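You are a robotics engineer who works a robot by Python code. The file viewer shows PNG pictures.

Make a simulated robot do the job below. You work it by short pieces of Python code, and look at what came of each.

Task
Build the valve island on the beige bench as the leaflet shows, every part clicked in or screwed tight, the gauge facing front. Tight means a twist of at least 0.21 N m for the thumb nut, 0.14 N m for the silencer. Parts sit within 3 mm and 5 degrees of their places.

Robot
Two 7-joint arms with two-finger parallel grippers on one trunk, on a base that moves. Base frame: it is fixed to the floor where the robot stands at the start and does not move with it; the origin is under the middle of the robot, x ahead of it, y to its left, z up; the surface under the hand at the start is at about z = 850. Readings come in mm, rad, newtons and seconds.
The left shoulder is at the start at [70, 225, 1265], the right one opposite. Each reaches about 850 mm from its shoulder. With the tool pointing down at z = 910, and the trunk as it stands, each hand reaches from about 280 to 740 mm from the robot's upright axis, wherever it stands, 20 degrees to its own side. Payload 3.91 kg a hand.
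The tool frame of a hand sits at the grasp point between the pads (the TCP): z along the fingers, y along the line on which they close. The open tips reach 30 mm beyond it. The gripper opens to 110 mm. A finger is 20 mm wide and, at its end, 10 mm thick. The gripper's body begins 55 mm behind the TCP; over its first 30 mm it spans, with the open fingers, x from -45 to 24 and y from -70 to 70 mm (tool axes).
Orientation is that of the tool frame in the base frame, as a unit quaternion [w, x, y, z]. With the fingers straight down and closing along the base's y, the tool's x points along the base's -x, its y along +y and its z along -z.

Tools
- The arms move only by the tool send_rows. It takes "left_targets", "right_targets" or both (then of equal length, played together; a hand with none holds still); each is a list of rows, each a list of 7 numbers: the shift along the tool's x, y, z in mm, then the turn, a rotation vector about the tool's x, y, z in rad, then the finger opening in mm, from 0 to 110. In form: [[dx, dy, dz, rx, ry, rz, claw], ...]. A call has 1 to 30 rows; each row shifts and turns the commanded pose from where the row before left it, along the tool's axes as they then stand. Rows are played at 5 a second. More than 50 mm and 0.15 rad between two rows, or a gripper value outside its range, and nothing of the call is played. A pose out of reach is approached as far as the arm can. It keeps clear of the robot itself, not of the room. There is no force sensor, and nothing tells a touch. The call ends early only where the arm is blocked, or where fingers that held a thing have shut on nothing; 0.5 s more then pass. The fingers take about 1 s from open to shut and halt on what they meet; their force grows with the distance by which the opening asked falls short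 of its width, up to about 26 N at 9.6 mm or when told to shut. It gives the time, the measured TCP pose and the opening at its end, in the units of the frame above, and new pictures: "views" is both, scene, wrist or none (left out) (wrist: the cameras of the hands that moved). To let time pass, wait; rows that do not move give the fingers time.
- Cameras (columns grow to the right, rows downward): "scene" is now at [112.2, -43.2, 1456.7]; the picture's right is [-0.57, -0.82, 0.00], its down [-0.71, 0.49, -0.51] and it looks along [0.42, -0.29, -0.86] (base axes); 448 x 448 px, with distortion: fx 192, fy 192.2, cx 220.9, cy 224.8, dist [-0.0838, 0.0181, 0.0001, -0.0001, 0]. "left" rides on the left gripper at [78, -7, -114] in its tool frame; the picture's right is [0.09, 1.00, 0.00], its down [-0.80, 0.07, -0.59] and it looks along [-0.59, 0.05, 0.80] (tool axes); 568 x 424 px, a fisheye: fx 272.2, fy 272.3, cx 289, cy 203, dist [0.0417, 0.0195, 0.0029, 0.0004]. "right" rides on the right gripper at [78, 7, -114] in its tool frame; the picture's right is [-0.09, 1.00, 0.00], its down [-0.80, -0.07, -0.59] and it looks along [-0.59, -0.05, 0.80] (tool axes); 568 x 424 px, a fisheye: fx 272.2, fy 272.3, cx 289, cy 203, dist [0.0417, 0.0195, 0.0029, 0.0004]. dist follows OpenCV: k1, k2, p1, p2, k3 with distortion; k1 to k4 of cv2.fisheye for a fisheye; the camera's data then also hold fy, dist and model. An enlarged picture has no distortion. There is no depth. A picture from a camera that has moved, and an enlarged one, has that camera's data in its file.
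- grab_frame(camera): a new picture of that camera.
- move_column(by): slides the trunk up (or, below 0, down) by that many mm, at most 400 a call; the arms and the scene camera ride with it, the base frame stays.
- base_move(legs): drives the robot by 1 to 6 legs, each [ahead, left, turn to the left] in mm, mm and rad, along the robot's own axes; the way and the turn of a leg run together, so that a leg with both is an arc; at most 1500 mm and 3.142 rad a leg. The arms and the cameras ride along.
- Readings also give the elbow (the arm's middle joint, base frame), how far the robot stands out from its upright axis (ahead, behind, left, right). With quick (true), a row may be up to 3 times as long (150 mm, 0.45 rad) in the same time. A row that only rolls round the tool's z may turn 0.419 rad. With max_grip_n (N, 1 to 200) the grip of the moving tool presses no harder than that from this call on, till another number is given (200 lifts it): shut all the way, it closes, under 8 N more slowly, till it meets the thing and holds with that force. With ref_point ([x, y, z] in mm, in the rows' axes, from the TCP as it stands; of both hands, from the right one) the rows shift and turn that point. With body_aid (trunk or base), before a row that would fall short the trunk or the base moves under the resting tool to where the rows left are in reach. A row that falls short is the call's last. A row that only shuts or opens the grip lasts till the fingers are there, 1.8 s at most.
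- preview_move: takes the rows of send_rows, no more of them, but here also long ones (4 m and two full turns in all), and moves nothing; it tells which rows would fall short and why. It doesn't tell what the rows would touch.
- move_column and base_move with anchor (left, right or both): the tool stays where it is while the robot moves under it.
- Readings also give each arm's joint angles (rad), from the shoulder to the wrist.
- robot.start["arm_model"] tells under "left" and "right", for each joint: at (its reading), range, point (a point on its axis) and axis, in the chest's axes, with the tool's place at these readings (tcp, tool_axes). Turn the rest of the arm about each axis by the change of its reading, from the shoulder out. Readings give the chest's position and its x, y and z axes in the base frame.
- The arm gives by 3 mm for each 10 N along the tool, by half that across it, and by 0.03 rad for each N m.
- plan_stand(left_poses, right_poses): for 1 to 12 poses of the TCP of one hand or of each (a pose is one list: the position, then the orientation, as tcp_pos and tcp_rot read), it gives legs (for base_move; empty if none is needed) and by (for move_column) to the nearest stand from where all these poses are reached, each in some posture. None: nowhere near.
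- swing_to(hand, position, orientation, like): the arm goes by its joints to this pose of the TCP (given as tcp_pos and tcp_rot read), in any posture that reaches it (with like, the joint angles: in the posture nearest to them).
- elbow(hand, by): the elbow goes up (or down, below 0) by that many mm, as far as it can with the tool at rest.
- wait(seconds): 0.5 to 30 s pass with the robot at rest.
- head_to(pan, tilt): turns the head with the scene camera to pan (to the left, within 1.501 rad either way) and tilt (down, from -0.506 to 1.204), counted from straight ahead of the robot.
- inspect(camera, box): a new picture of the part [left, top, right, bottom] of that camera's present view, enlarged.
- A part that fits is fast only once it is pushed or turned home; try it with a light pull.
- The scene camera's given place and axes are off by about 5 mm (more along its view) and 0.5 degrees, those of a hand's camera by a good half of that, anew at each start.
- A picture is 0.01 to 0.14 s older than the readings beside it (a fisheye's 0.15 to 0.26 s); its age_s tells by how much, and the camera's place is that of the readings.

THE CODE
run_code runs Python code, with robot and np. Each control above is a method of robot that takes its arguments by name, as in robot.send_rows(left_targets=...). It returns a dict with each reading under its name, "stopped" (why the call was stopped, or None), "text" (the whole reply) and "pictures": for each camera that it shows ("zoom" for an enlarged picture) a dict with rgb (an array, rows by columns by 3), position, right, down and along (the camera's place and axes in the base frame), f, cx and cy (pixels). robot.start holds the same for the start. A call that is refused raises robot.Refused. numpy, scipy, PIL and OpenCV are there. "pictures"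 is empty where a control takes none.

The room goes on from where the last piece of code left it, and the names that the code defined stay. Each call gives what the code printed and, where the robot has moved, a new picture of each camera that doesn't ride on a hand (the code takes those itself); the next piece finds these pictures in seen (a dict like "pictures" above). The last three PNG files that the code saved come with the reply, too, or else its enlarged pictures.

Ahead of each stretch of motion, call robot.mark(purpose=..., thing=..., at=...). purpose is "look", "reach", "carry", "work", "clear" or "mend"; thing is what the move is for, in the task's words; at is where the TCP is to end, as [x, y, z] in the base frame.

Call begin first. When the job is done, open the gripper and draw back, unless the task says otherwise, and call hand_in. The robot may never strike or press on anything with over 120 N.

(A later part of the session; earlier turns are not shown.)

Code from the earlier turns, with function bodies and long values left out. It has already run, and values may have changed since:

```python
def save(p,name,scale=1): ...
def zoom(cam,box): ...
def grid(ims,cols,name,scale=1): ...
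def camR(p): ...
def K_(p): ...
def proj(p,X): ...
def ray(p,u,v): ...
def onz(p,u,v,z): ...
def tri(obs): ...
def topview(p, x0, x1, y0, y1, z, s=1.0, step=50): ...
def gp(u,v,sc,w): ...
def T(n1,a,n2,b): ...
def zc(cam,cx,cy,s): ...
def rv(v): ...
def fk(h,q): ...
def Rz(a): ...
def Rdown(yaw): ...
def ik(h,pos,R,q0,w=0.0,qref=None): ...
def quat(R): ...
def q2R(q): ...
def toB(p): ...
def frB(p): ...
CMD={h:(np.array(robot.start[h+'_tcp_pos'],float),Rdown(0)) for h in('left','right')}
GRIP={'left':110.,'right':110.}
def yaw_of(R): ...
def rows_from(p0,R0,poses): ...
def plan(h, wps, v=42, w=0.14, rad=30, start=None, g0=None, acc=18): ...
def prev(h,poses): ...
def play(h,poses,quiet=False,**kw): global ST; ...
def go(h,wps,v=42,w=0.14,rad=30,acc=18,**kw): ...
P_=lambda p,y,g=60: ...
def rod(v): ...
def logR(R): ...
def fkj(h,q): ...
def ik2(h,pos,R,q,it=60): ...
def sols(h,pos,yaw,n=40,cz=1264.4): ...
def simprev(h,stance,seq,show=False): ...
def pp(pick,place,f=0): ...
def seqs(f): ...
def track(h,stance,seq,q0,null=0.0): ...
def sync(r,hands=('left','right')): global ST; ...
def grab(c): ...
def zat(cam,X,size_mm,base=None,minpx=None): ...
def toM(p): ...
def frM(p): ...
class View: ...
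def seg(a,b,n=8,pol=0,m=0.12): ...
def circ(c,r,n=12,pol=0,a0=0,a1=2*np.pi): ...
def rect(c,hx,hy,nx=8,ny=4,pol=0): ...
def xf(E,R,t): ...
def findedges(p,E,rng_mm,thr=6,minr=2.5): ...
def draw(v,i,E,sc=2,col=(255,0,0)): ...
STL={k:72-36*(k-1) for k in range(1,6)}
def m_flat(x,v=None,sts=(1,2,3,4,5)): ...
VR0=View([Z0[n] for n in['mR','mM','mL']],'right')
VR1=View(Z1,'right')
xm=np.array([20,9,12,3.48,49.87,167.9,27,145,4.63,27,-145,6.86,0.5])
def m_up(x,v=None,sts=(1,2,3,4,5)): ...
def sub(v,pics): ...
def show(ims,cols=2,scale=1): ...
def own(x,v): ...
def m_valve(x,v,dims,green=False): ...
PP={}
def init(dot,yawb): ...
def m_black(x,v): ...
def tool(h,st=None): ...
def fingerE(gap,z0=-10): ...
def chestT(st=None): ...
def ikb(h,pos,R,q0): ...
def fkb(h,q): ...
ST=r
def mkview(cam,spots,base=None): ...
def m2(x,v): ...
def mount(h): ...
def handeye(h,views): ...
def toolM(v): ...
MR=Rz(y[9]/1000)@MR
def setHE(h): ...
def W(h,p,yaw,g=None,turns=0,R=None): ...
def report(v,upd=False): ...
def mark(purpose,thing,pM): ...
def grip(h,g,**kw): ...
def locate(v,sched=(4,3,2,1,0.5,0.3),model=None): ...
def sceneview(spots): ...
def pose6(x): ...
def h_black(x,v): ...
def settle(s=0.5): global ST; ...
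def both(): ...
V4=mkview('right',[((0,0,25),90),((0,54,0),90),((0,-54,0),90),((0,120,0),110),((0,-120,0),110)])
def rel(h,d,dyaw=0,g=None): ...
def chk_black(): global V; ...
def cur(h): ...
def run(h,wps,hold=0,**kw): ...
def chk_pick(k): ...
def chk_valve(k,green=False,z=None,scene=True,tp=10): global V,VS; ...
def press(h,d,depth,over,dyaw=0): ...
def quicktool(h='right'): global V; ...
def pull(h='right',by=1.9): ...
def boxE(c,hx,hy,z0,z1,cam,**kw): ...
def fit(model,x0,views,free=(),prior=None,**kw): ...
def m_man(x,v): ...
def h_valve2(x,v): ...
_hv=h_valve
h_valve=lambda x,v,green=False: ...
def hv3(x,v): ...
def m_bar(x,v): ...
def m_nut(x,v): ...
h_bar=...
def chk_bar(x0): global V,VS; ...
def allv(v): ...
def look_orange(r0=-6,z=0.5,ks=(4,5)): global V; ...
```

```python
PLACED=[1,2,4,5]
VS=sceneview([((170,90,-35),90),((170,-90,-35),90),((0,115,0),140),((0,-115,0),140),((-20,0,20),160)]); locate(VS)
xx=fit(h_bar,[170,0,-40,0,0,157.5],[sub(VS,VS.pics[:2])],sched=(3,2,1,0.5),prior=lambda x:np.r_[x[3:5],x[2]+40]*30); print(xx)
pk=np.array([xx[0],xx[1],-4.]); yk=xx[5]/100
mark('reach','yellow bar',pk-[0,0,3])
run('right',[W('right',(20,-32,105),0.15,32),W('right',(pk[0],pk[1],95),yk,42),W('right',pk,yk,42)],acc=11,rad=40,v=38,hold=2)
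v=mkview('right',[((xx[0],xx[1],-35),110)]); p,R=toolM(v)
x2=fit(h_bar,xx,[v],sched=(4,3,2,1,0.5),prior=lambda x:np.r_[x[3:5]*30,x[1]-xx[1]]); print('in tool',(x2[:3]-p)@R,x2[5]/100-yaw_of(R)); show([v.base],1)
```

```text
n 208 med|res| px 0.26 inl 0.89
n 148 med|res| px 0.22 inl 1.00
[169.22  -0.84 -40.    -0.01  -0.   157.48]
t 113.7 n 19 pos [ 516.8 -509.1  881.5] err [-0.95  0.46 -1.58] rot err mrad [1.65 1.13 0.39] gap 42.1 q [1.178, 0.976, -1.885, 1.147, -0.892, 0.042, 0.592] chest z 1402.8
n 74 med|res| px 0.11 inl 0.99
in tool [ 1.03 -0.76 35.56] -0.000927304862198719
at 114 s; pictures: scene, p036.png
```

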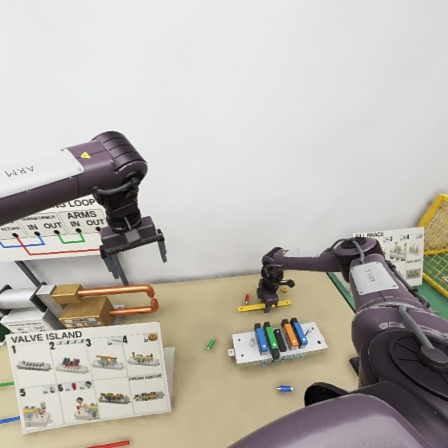

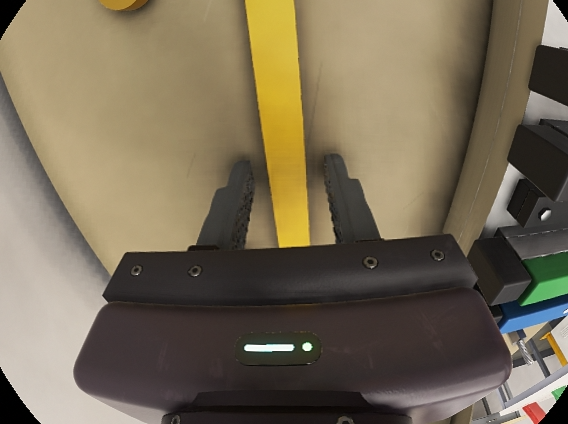

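```python
d=(MR.T@CMD['right'][1])@[0.3,-0.7,3.2]
play('right',[rel('right',d,g=36),rel('right',d,g=0)])
mark('carry','yellow bar',(0,0,78))
p,_=cur('right')
run('right',[W('right',(p[0],p[1],125),yk),W('right',(0,0,125),np.pi/2-0.002),W('right',(0,0,107),np.pi/2-0.002)],acc=10,rad=50,v=36); settle(0.8)
xb=chk_bar([0,0,75,0,0,157.08])
```

```text
t 114.8 n 2 pos [ 517.9 -508.8  880.6] err [-0.4   1.29  0.72] rot err mrad [3.3  2.26 0.39] gap 21.6 q [1.173, 0.963, -1.885, 1.126, -0.89, 0.052, 0.585] chest z 1402.8
t 117.6 n 12 pos [ 360.3 -446.9  993.9] err [-0.07  0.46 -0.18] rot err mrad [ 0.    0.   -0.84] gap 21.6 q [1.264, 1.548, -1.798, 2.072, -1.091, -0.257, 0.838] chest z 1402.7
n 271 med|res| px 0.19 inl 0.99
tool M [ -0.48   0.39 108.07] yaw 1.5678 tilt mrad [0.69 1.88] | vs cmd [-0.48  0.39  1.07] [ 0.69  1.88 -1.02] | vs reading [0.16 0.04 0.95]
n 277 med|res| px 0.32 inl 0.89
n 253 med|res| px 0.17 inl 0.94
[ -0.42  -0.79  75.42   0.08  -0.   156.61] [0.02 0.02 0.06 0.06 0.05 0.02] holes [  0.07 105.21  75.51] [  -0.92 -106.79   75.34]
at 118 s; pictures: scene, p037.png
```

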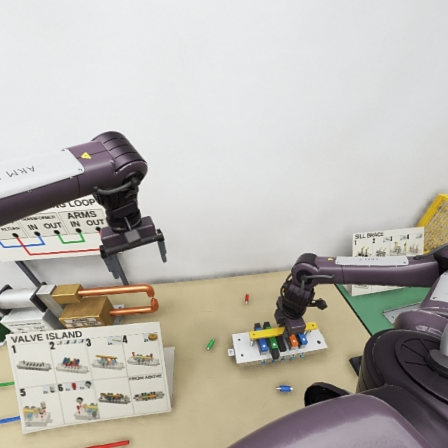

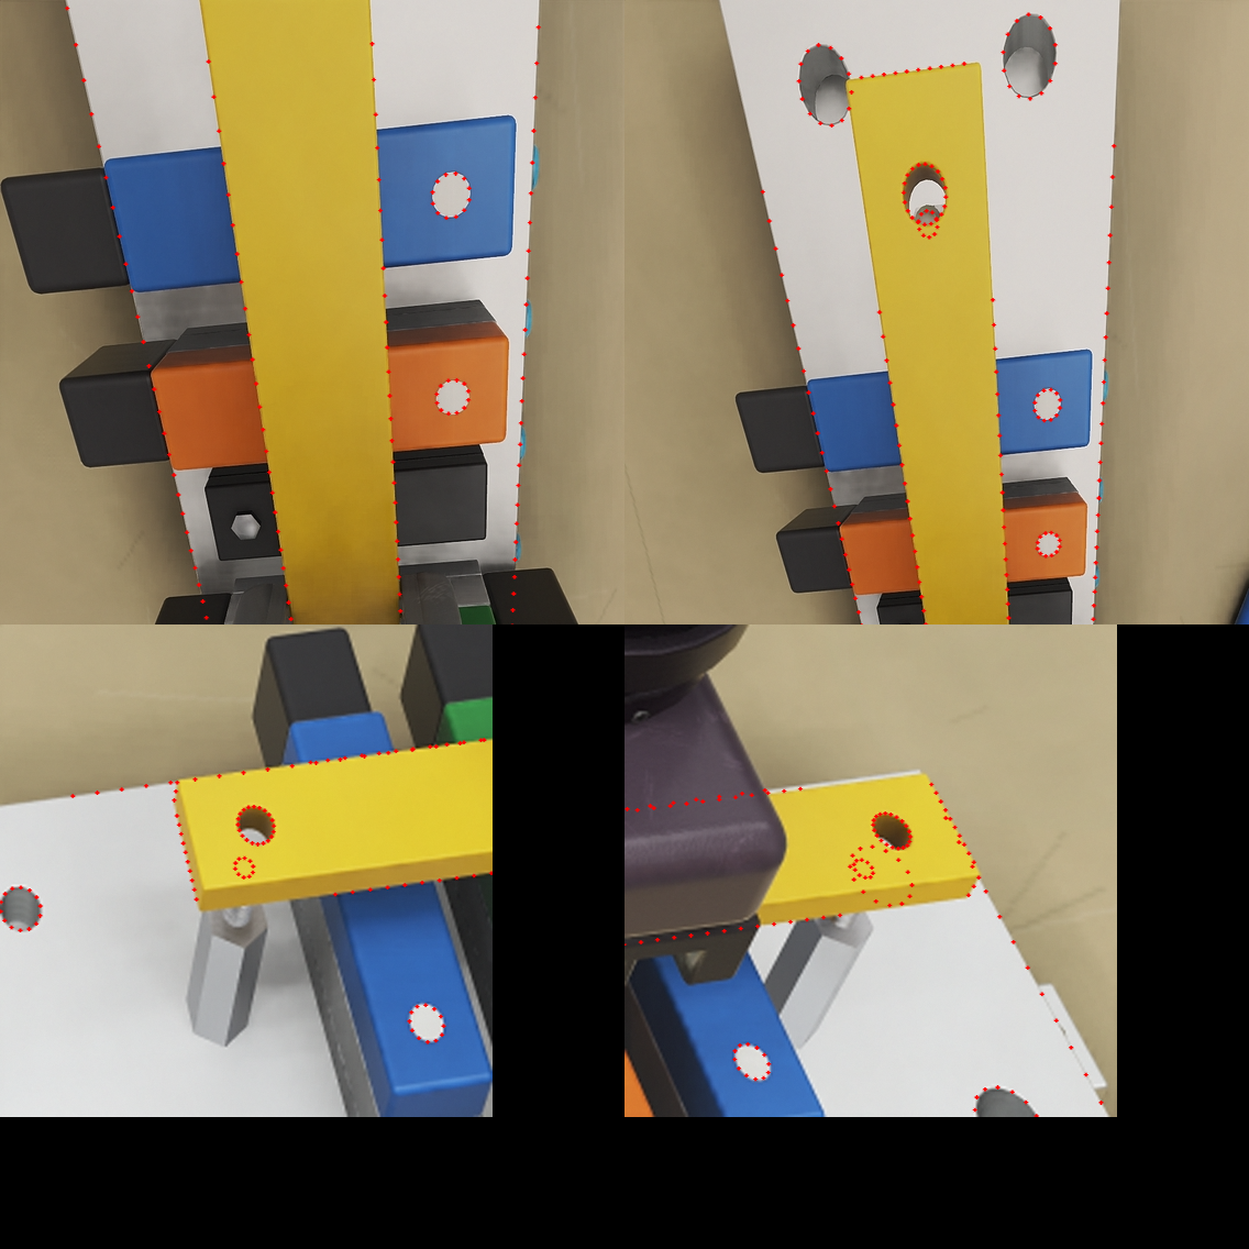

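```python
mark('work','yellow bar',(0,0,78))
play('right',[rel('right',(0.45,0.8,-z),0.0045) for z in(2,5,8,11,15,20,25,29,33,33,33)])
xb=chk_bar([0,0,toM(ST['right_tcp_pos'])[2]-32,0,0,157.08])
```

```text
t 120.6 n 11 pos [ 361.1 -447.1  967.5] err [ 0.02 -0.33  6.42] rot err mrad [ 1.13 -1.65  0.75] gap 21.6 q [1.204, 1.492, -1.829, 2.005, -1.0, -0.278, 0.801] chest z 1404.1
n 229 med|res| px 0.22 inl 0.97
tool M [ 0.02  1.72 80.22] yaw 1.5768 tilt mrad [ 0.43 -0.86] | vs cmd [-0.43  0.92  6.22] [ 0.43 -0.86  3.5 ] | vs reading [-0.56  1.21 -0.2 ]
n 330 med|res| px 0.25 inl 0.92
n 268 med|res| px 0.16 inl 0.87
[  0.14   0.6   47.86   0.23  -0.   157.55] [0.02 0.03 0.08 0.07 0.05 0.03] holes [ -0.36 106.6   48.1 ] [   0.63 -105.39   47.62]
at 121 s; pictures: scene, p038.png
```

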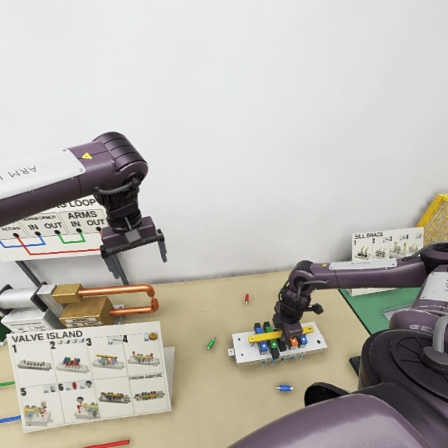

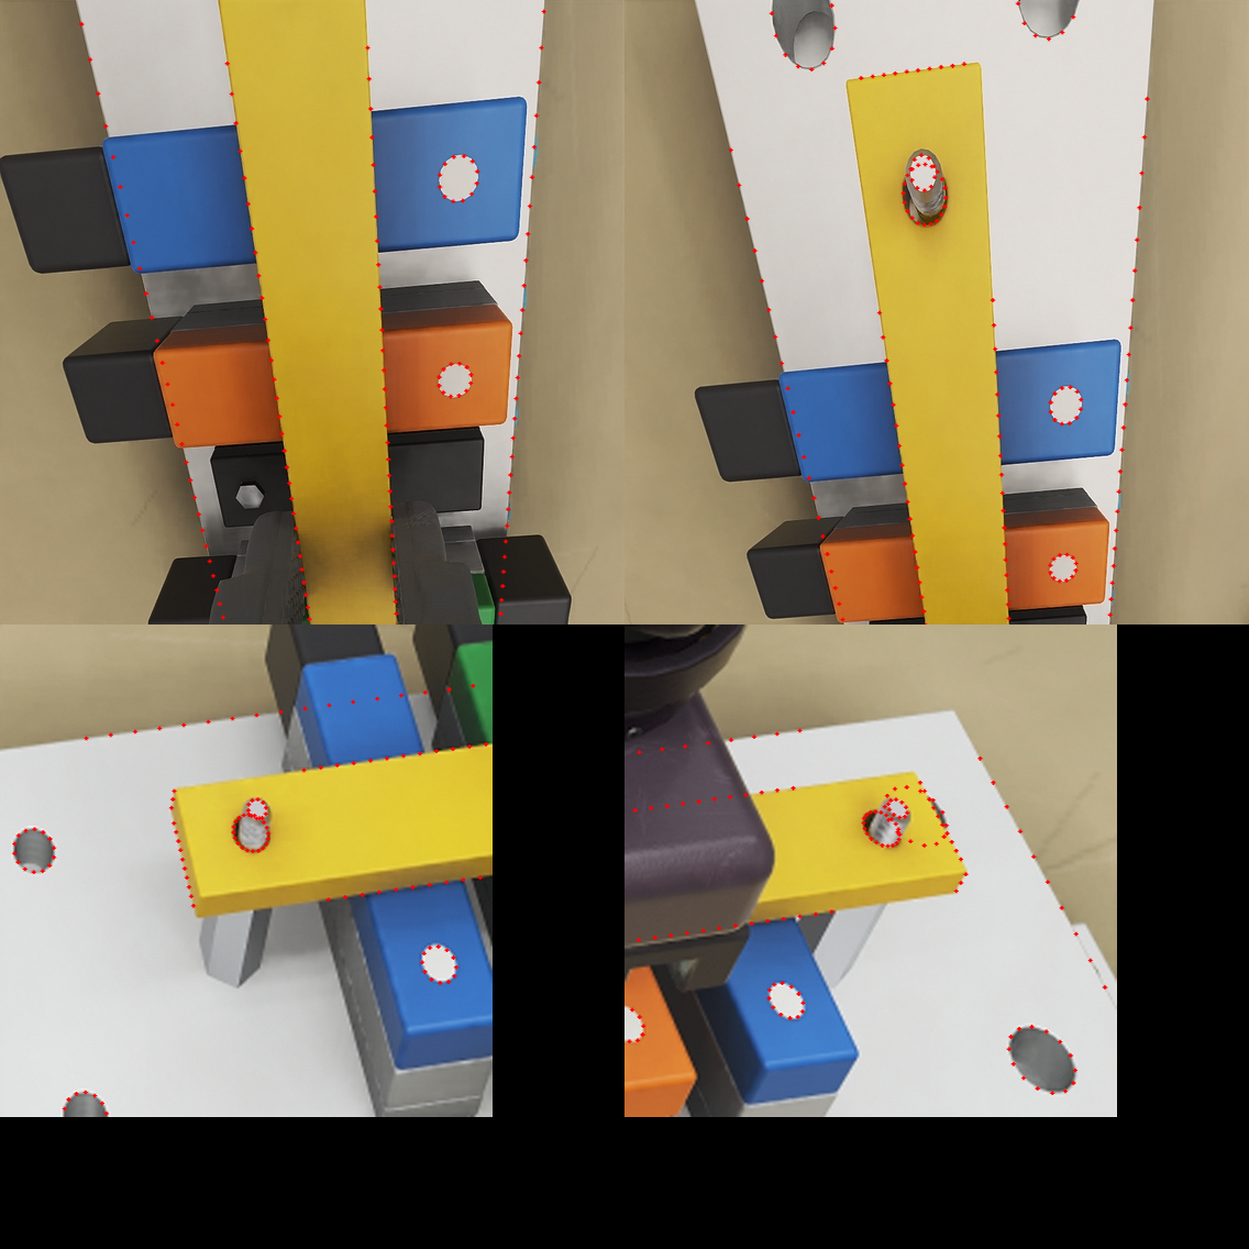

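```python
def m_hex(x,v):
    E=[]
    for s in(-1,1):
        P=[(x[1]*np.cos(a+x[2]),s*106+x[1]*np.sin(a+x[2]),x[0]) for a in np.arange(7)*np.pi/3]
        E+=[seg(P[i],P[i+1],4,0,0.2) for i in range(6)]
    return np.vstack(E)
w=sub(V4,V4.pics[3:5])
for a0 in(0,np.pi/6):
    x=fit(m_hex,[47,7,a0],[w,VR0,VR1],sched=(1,0.6,0.4),thr=4); print(x,fit.sd)
    show([draw(w,0,m_hex(x,w),1),draw(w,1,m_hex(x,w),1)],2,1.2)
```

```text
n 99 med|res| px 0.32 inl 0.90
[47.36  7.04 -0.01] [0.03 0.02 0.01]
n 70 med|res| px 0.80 inl 0.59
[46.91  7.2   0.45] [0.05 0.04 0.02]
at 121 s; pictures: p039.png, p040.png
```

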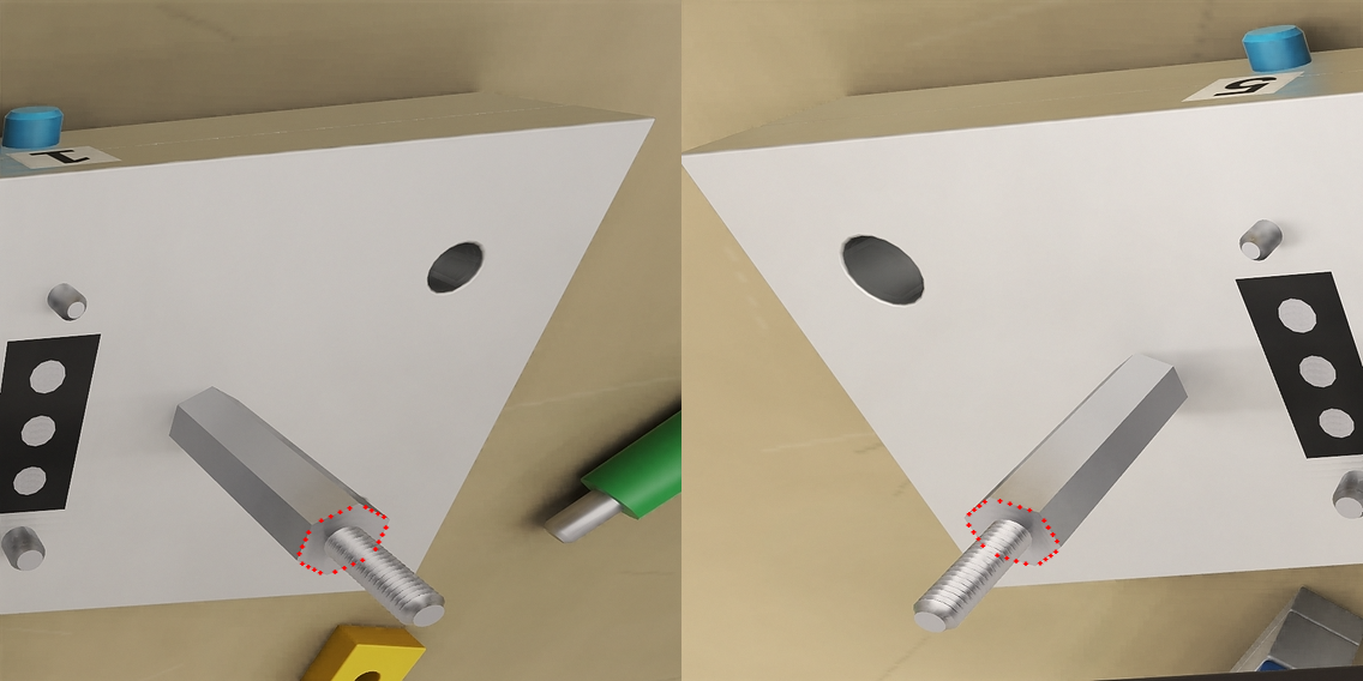

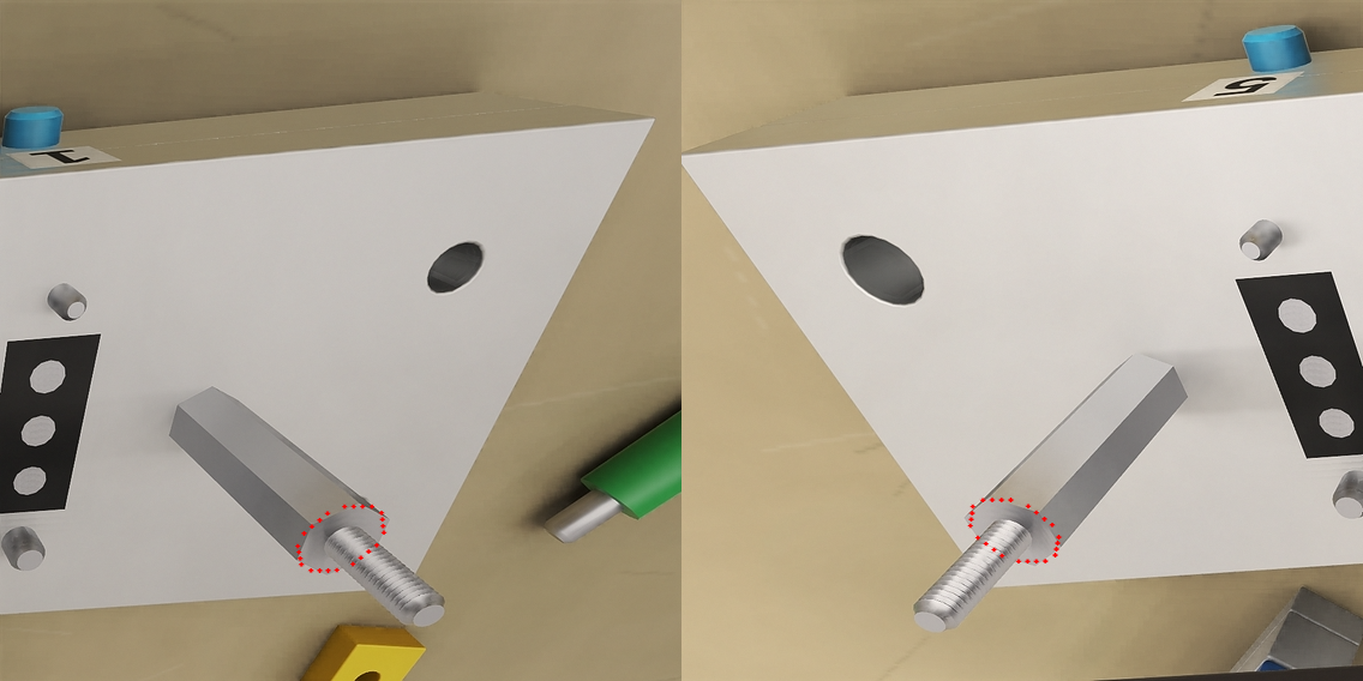

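```python
x=PP['nut1']; pk=np.array([x[0],x[1],-2.]); yk=3.3
wps=[W('right',(0,0,112),np.pi/2,42),W('right',(pk[0],pk[1],80),yk,50),W('right',pk,yk,50)]
t=prev('right',plan('right',wps+[W('right',pk-[0,0,6],yk),W('right',(pk[0],pk[1],120),yk),W('right',(0,-106,125),4.95),W('right',(0,-106,92),4.95),W('right',(0,-106,92),2.1),W('right',(0,-106,92),-0.7)])); print(t)
if 'every' in t:
    mark('clear','yellow bar',(0,0,110))
    play('right',[rel('right',(0,0,5.5)),rel('right',(0,0,5.5),g=34)],quiet=True)
    mark('reach','thumb nut',pk-[0,0,4])
    run('right',wps,hold=2,acc=12,rad=20)
    v=mkview('right',[((x[0],x[1],-30),70)]); p,R=toolM(v); print(p)
    xx=fit(lambda x,v:m_nut([*x,13.85,3.3],v),x[:3],[v],sched=(4,3,2,1,0.5),thr=4); print(xx,fit.sd,'in tool',(xx-p)@R)
    show([v.base,draw(v,0,m_nut([*xx,13.85,3.3],v),1)],2,1.2)
```

```text
every row is in reach
t 125.9 n 20 pos [ 540.1 -644.5  884.3] err [ 1.51 -0.94 -0.78] rot err mrad [2.63 5.76 0.54] gap 49.4 q [1.098, 0.688, -2.152, 0.304, -0.813, 0.632, -1.365] chest z 1404.8
[ 240.27 -118.33   -3.79]
n 47 med|res| px 0.09 inl 1.00
[ 237.93 -117.1   -25.11] [0.08 0.02 0.12] in tool [-2.03 -1.62 21.33]
at 126 s; pictures: scene, p041.png
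```

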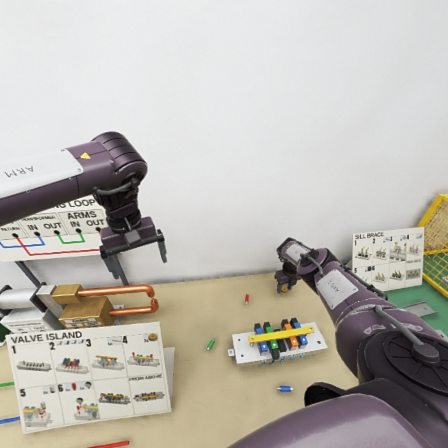

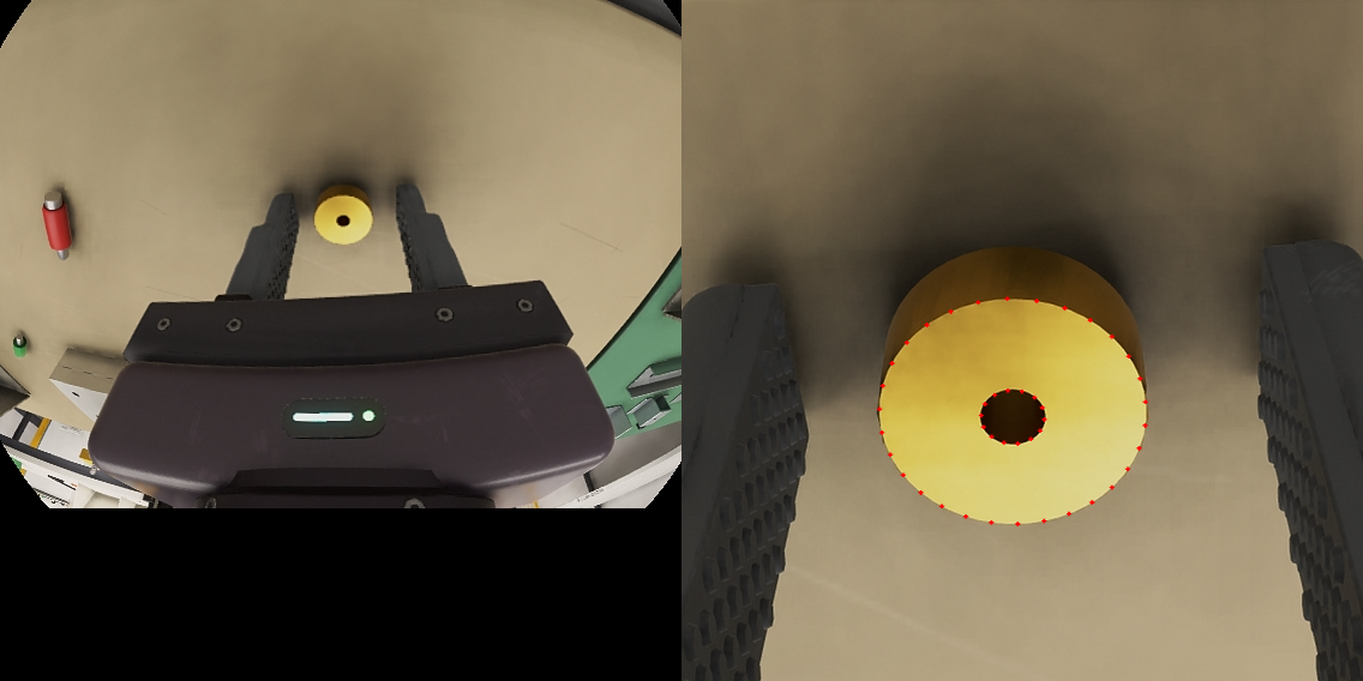

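```python
a0=np.arctan2(*(v.t-xx)[1::-1]); zb=fit(lambda x,v:circ((xx[0],xx[1],x[0]),13.85,20,0,a0-1,a0+1),[xx[2]-13],[v],sched=(2,1,0.5),thr=3); print('knob thickness',xx[2]-zb)
d=(MR.T@CMD['right'][1])@[-2.0,-1.6,2.6]
play('right',[rel('right',d,g=42),rel('right',d,g=0)])
mark('carry','thumb nut',(0,-106,100))
p,_=cur('right')
run('right',[W('right',(p[0],p[1],60),yk),W('right',(70,-106,130),4.5),W('right',(0,-106,130),4.95),W('right',(0,-106,109),4.95)],acc=11,rad=35,v=40); settle(0.8)
def chk_nut(h,l_,z0,scene=True,r=13.85):
    global V,VS
    V=mkview(h,[((0,l_,z0-5),70),((25,l_+np.sign(l_)*35,0),90),((-25,l_+np.sign(l_)*35,0),90),((-25,l_-np.sign(l_)*45,40),100),((30,l_-np.sign(l_)*45,30),100)]); locate(V); p,R=report(V)
    vs=[sub(V,V.pics[:1])]
    x=fit(lambda x,v:m_nut([*x,r,3.3],v),[p[0],p[1],z0],vs,sched=(3,2,1,0.5),thr=4); print('nut top',x,'in tool',(x-p)@R); x=np.r_[x,r]
    if scene:
        VS=sceneview([((0,l_,z0-5),70),((0,115,0),140),((0,-115,0),140),((-20,0,20),160)]); locate(VS); vs.append(sub(VS,VS.pics[:1]))
        x=fit(lambda x,v:m_nut([*x,3.3],v),x,vs,sched=(1.5,1,0.5),thr=4); print('both',x,fit.sd,'in tool',(x[:3]-p)@R)
    show([draw(v,0,m_nut([*x,3.3],v),1) for v in vs],2,1.2); return x
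xn=chk_nut('right',-106,90)
```

```text
n 21 med|res| px 0.28 inl 0.95
knob thickness [11.55]
t 127.0 n 2 pos [ 537.8 -641.8  881.9] err [ 0.82 -0.23 -0.58] rot err mrad [0.21 1.99 0.54] gap 26.6 q [1.1, 0.707, -2.108, 0.339, -0.827, 0.586, -1.384] chest z 1404.8
t 130.8 n 17 pos [ 320.8 -545.   996.3] err [-1.1   1.13  0.22] rot err mrad [ 1.69  4.14 -0.64] gap 26.6 q [1.613, 1.812, -2.108, 1.939, -1.107, -0.182, -2.918] chest z 1404.9
n 103 med|res| px 0.21 inl 0.96
tool M [  -0.36 -106.54  109.87] yaw -1.3360 tilt mrad [3.69 2.02] | vs cmd [-0.36 -0.54  0.87] [ 3.69  2.02 -2.85] | vs reading [ 1.36 -1.09  0.55]
n 46 med|res| px 0.36 inl 0.89
nut top [  -0.46 -107.04   90.31] in tool [-0.54 -0.19 19.55]
n 233 med|res| px 0.26 inl 0.94
n 81 med|res| px 0.21 inl 0.93
both [  -0.59 -106.14   91.77   13.68] [0.03 0.07 0.12 0.02] in tool [ 0.37 -0.11 18.1 ]
at 132 s; pictures: scene, p042.png
```

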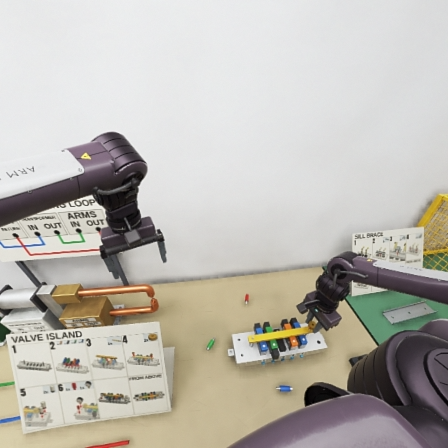

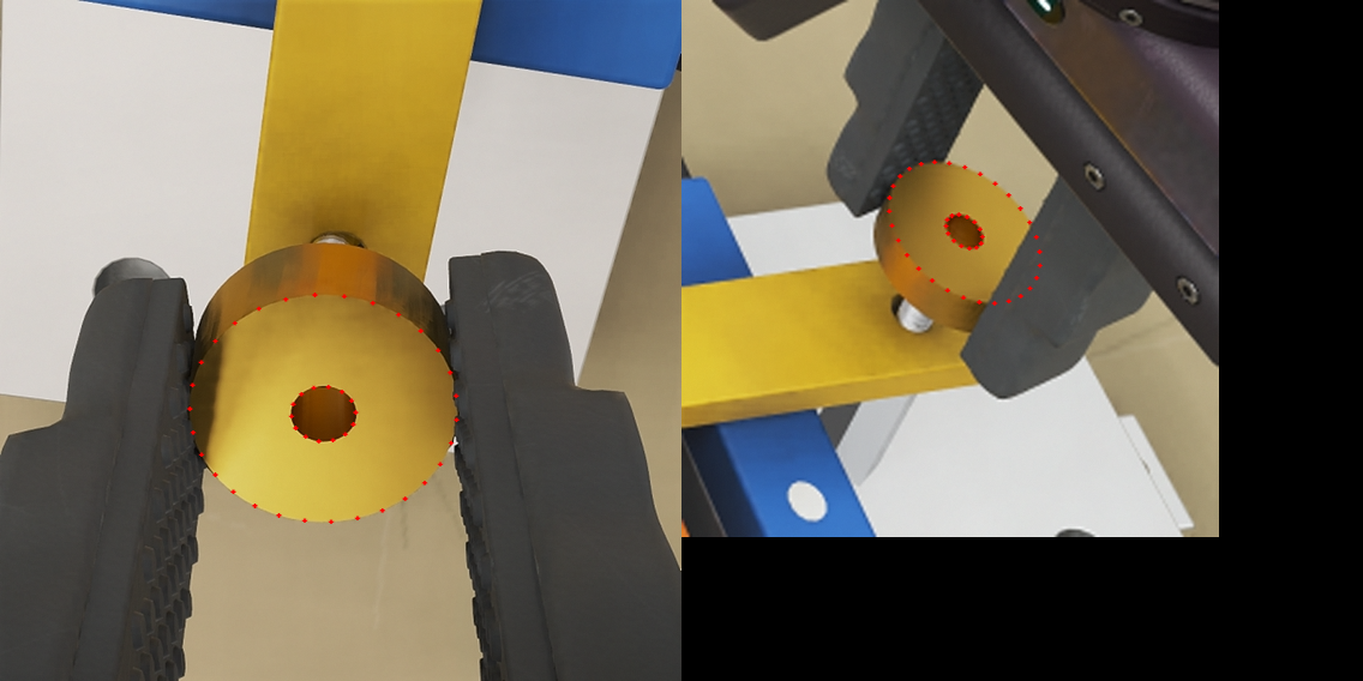

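```python
mark('work','thumb nut',(0,-106,92))
play('right',[rel('right',(0.55,0.1,-z)) for z in(3,6.5,9,11,13,13,13)])
xn=chk_nut('right',-106,toM(ST['right_tcp_pos'])[2]-18,scene=False,r=13.68)
```

```text
t 133.0 n 7 pos [ 322.2 -546.6  983.7] err [-0.25 -0.37  0.62] rot err mrad [ 0.19  2.82 -0.64] gap 26.6 q [1.592, 1.784, -2.138, 1.916, -1.049, -0.182, -2.918] chest z 1404.9
n 98 med|res| px 0.16 inl 0.91
tool M [   0.01 -105.99   96.76] yaw -1.3357 tilt mrad [0.9  1.83] | vs cmd [-0.54 -0.09  0.76] [ 0.9   1.83 -2.56] | vs reading [-0.44  0.34  0.15]
n 47 med|res| px 0.21 inl 0.91
nut top [  -0.2  -105.3    79.43] in tool [ 0.7  -0.02 17.33]
at 133 s; pictures: scene, p043.png
```

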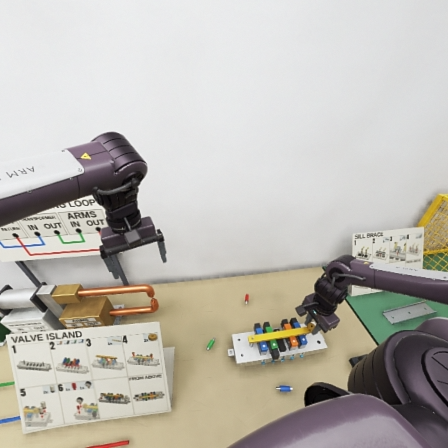

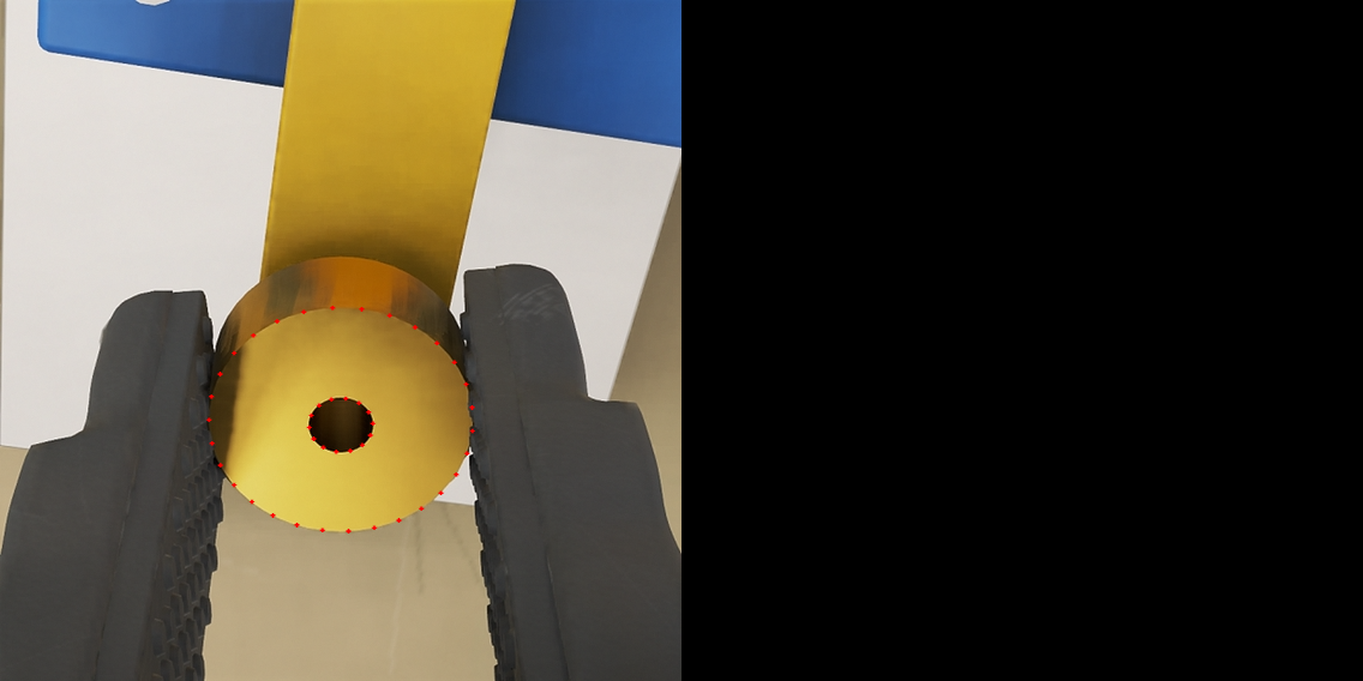

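```python
play('right',[rel('right',(0.2,0,-z)) for z in(2.5,5,5,5)])
xn=chk_nut('right',-106,toM(ST['right_tcp_pos'])[2]-18,scene=True,r=13.75)
```

```text
t 133.9 n 4 pos [ 322.3 -547.3  983.5] err [-0.34 -0.99  5.42] rot err mrad [ 0.19  2.82 -0.64] gap 26.6 q [1.587, 1.773, -2.142, 1.906, -1.04, -0.176, -2.92] chest z 1405.9
n 92 med|res| px 0.17 inl 0.84
tool M [   0.52 -104.29   95.16] yaw -1.3277 tilt mrad [-44.39   5.77] | vs cmd [-0.23  1.61  4.16] [-44.38   5.89   5.17] | vs reading [-0.27  2.66 -1.26]
n 45 med|res| px 0.53 inl 0.76
nut top [   0.05 -103.5    79.13] in tool [ 1.55 -0.01 15.98]
n 237 med|res| px 0.34 inl 0.85
n 56 med|res| px 0.45 inl 0.75
both [  -0.05 -102.74   80.21   13.61] [0.04 0.16 0.24 0.04] in tool [ 2.26  0.06 14.88]
at 134 s; pictures: scene, p044.png
```

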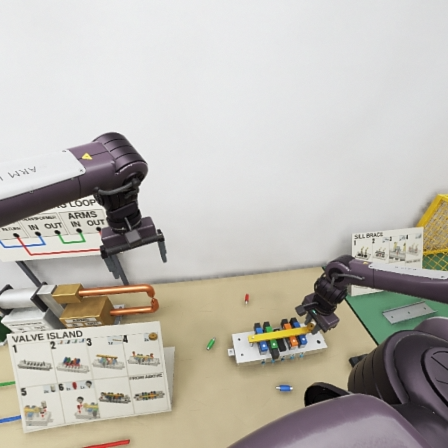

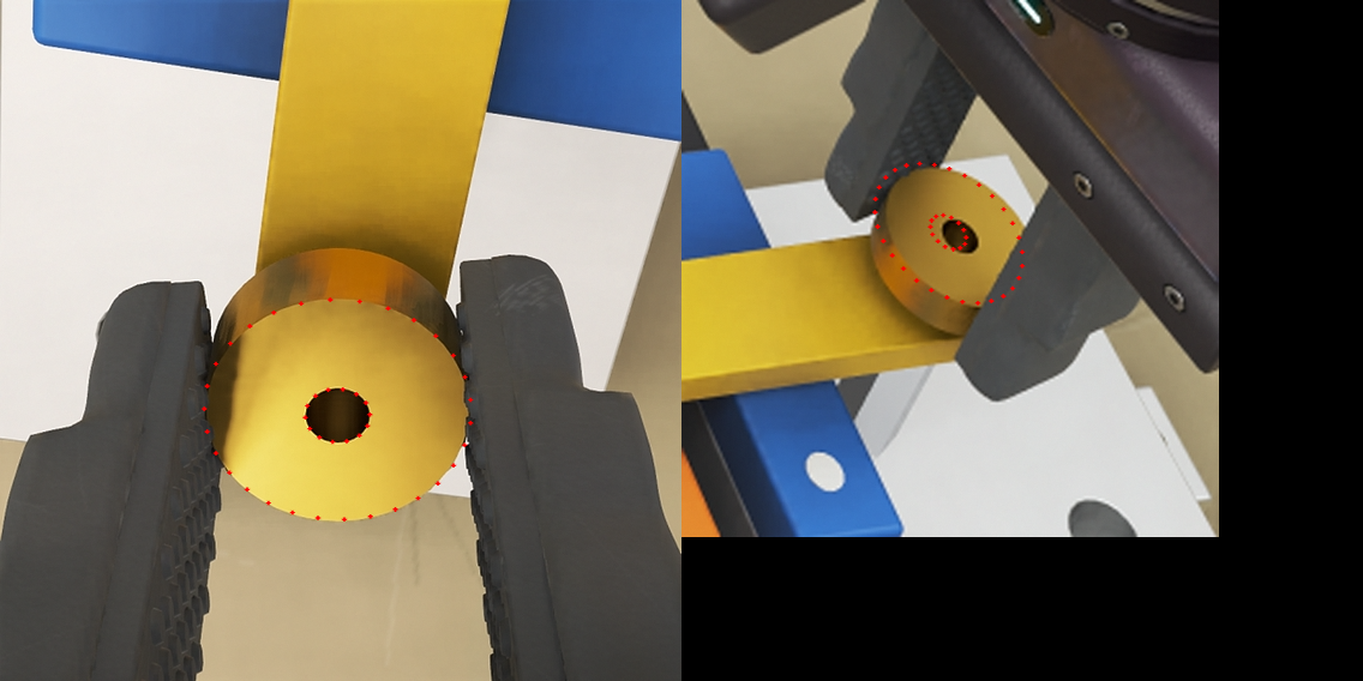

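```python
def turn(h,ang,step=0.4,hold=0,**kw):
    n=int(np.ceil(abs(ang)/step)); p,R=CMD[h]; g=GRIP[h]
    poses=[(p,R@Rz(ang*(i+1)/n),g) for i in range(n)]   # about the tool's z: positive is clockwise from above
    return play(h,poses+poses[-1:]*hold,**kw)
play('right',[rel('right',(0,0,1.5))])
turn('right',2.8); print(toM(ST['right_tcp_pos']))
```

```text
t 134.4 n 1 pos [ 322.3 -547.3  983.5] err [-0.34 -0.99  3.92] rot err mrad [ 0.    0.   -4.97] gap 26.6 q [1.587, 1.773, -2.14, 1.909, -1.044, -0.18, -2.916] chest z 1403.5
t 136.3 n 7 pos [ 322.2 -547.6  983. ] err [-0.44 -1.29  3.42] rot err mrad [-1.26 -1.55  1.97] gap 26.6 q [1.611, 1.778, -2.164, 1.908, -1.042, -0.185, -0.127] chest z 1405.8
[   0.81 -107.26   95.92]
at 136 s; pictures: scene
```

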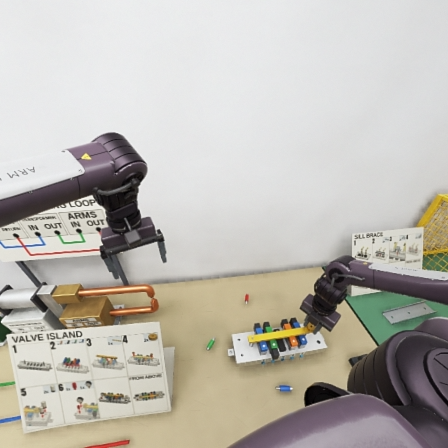

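```python
turn('right',3.0,hold=1); print(toM(ST['right_tcp_pos']))
XBAR=np.array([0.1,0.5,47.6,0,0,157.4])
def m_man(x,v):
    if not hasattr(v,'_E'):
        E=[m_flat(xm,sts=[])]+[circ((-26,STL[k],47.2),3.5,16,-1) for k in PLACED]
        for k in PLACED:
            e=_hv(np.array([0,STL[k],0,0,0,0]),v,k==2); e=e[(np.abs(e[:,0])>14)&(e[:,2]<46.5)][::2]; E.append(e)
        v._E=np.vstack(E)
    return v._E
def locate(v,sched=(3,2,1,0.5,0.3),model=None):
    fit(model or m_man,[],[v],[v],sched=sched,thr=8); return v
xn=chk_nut('right',-106,toM(ST['right_tcp_pos'])[2]-18,scene=True,r=13.75)
```

```text
t 138.3 n 9 pos [ 322.3 -544.6  981.7] err [-0.34  1.71  2.12] rot err mrad [ 2.29  3.28 -3.96] gap 26.6 q [1.658, 1.784, -2.201, 1.908, -1.058, -0.192, 2.875] chest z 1404.0
[  -0.18 -104.43   94.62]
n 252 med|res| px 0.39 inl 0.85
tool M [   0.27 -105.98   94.22] yaw -0.7389 tilt mrad [-2.87  1.36] | vs cmd [-0.48 -0.08  1.72] [ -2.8    1.52 111.15] | vs reading [ 0.46 -1.55 -0.39]
n 46 med|res| px 0.19 inl 0.93
nut top [   0.11 -106.13   75.88] in tool [ 0.04 -0.16 18.34]
n 352 med|res| px 0.33 inl 0.94
n 64 med|res| px 0.11 inl 0.89
both [  -0.87 -105.04   78.17   13.5 ] [0.14 0.16 0.32 0.03] in tool [ 1.49 -0.02 16.05]
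at 138 s; pictures: scene, p045.png
```

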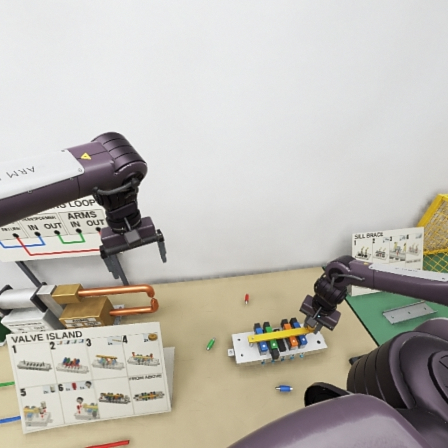

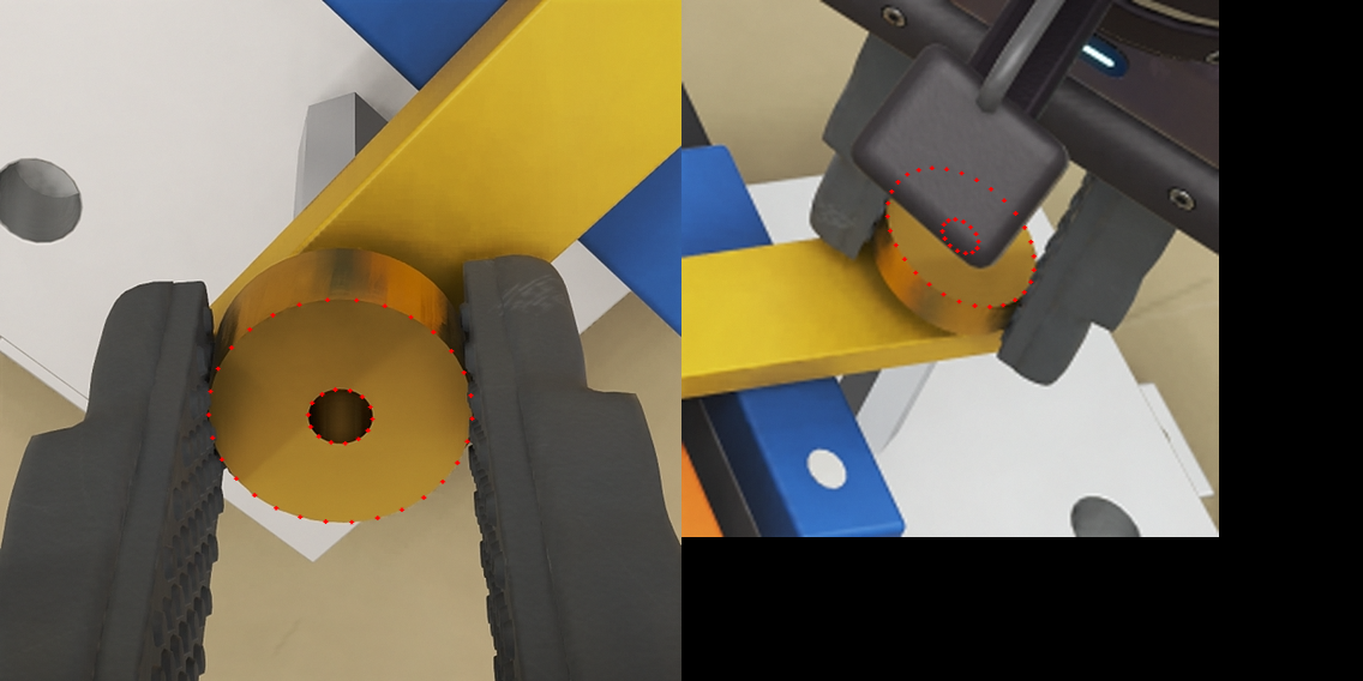

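```python
def regrip(h,ang,gopen=38,dz=0):
    play(h,[rel(h,(0,0,dz),g=gopen)],quiet=True); turn(h,-ang,quiet=True); grip(h,0)
regrip('right',5.8,dz=1.0); z0=toM(ST['right_tcp_pos'])[2]
play('right',[rel('right',(0,0,-2.5))],quiet=True)
turn('right',4.0); print(z0,toM(ST['right_tcp_pos']))
xn=chk_nut('right',-106,toM(ST['right_tcp_pos'])[2]-18,scene=False,r=13.75)
```

```text
t 143.6 n 1 pos [ 321.8 -546.1  981.5] err [-0.84  0.21  0.92] rot err mrad [ 1.51  1.32 -3.46] gap 26.6 q [1.213, 1.749, -1.827, 1.929, -0.972, -0.145, -2.878] chest z 1402.7
t 146.4 n 10 pos [ 321.9 -546.5  979.9] err [-0.74 -0.19  1.82] rot err mrad [-3.06  3.26 -0.83] gap 26.5 q [1.452, 1.761, -2.026, 1.916, -1.021, -0.168, 1.098] chest z 1401.1
94.417852246944 [   0.13 -106.35   92.82]
n 34 med|res| px 0.18 inl 0.76
tool M [   0.4  -101.6    97.21] yaw 0.9233 tilt mrad [-46.68  14.84] | vs cmd [-0.35  4.3   6.21] [-46.87  14.22 -26.31] | vs reading [0.27 4.75 4.39]
n 39 med|res| px 0.52 inl 0.72
nut top [   1.06 -101.68   77.68] in tool [-1.24 -0.26 19.5 ]
at 146 s; pictures: scene, p046.png
```

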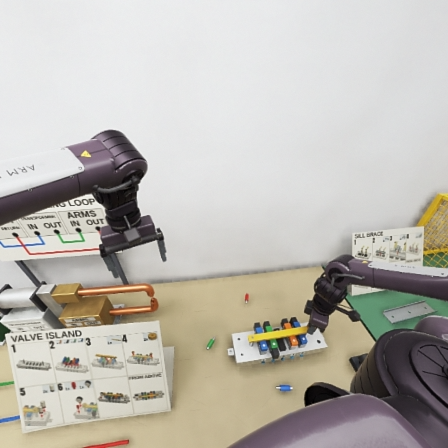

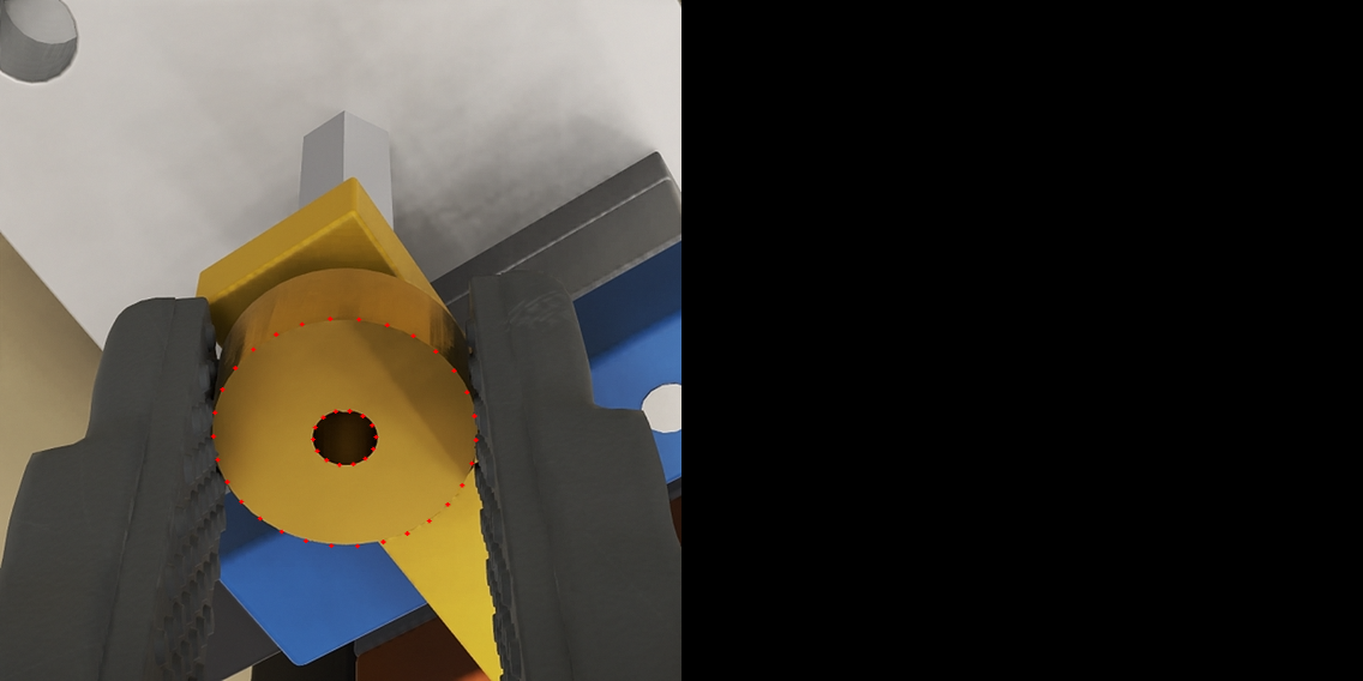

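```python
turn('right',1.8,step=0.3,hold=3); print(toM(ST['right_tcp_pos']))
xn=chk_nut('right',-106,toM(ST['right_tcp_pos'])[2]-18,scene=False,r=13.75); NA=V
```

```text
t 148.3 n 9 pos [ 322.6 -545.6  980.6] err [-0.04  0.71  2.52] rot err mrad [-0.49  2.79 -3.96] gap 26.5 q [1.628, 1.775, -2.183, 1.904, -1.045, -0.187, 2.882] chest z 1404.8
[   0.46 -105.25   93.52]
n 268 med|res| px 0.40 inl 0.89
tool M [   0.01 -105.73   93.08] yaw -0.8554 tilt mrad [-4.01  1.22] | vs cmd [-0.74  0.17  2.08] [-4.02  1.21 -5.39] | vs reading [-0.45 -0.48 -0.43]
n 46 med|res| px 0.24 inl 0.91
nut top [   0.09 -106.22   74.89] in tool [-0.38 -0.19 18.19]
at 148 s; pictures: scene, p047.png
```

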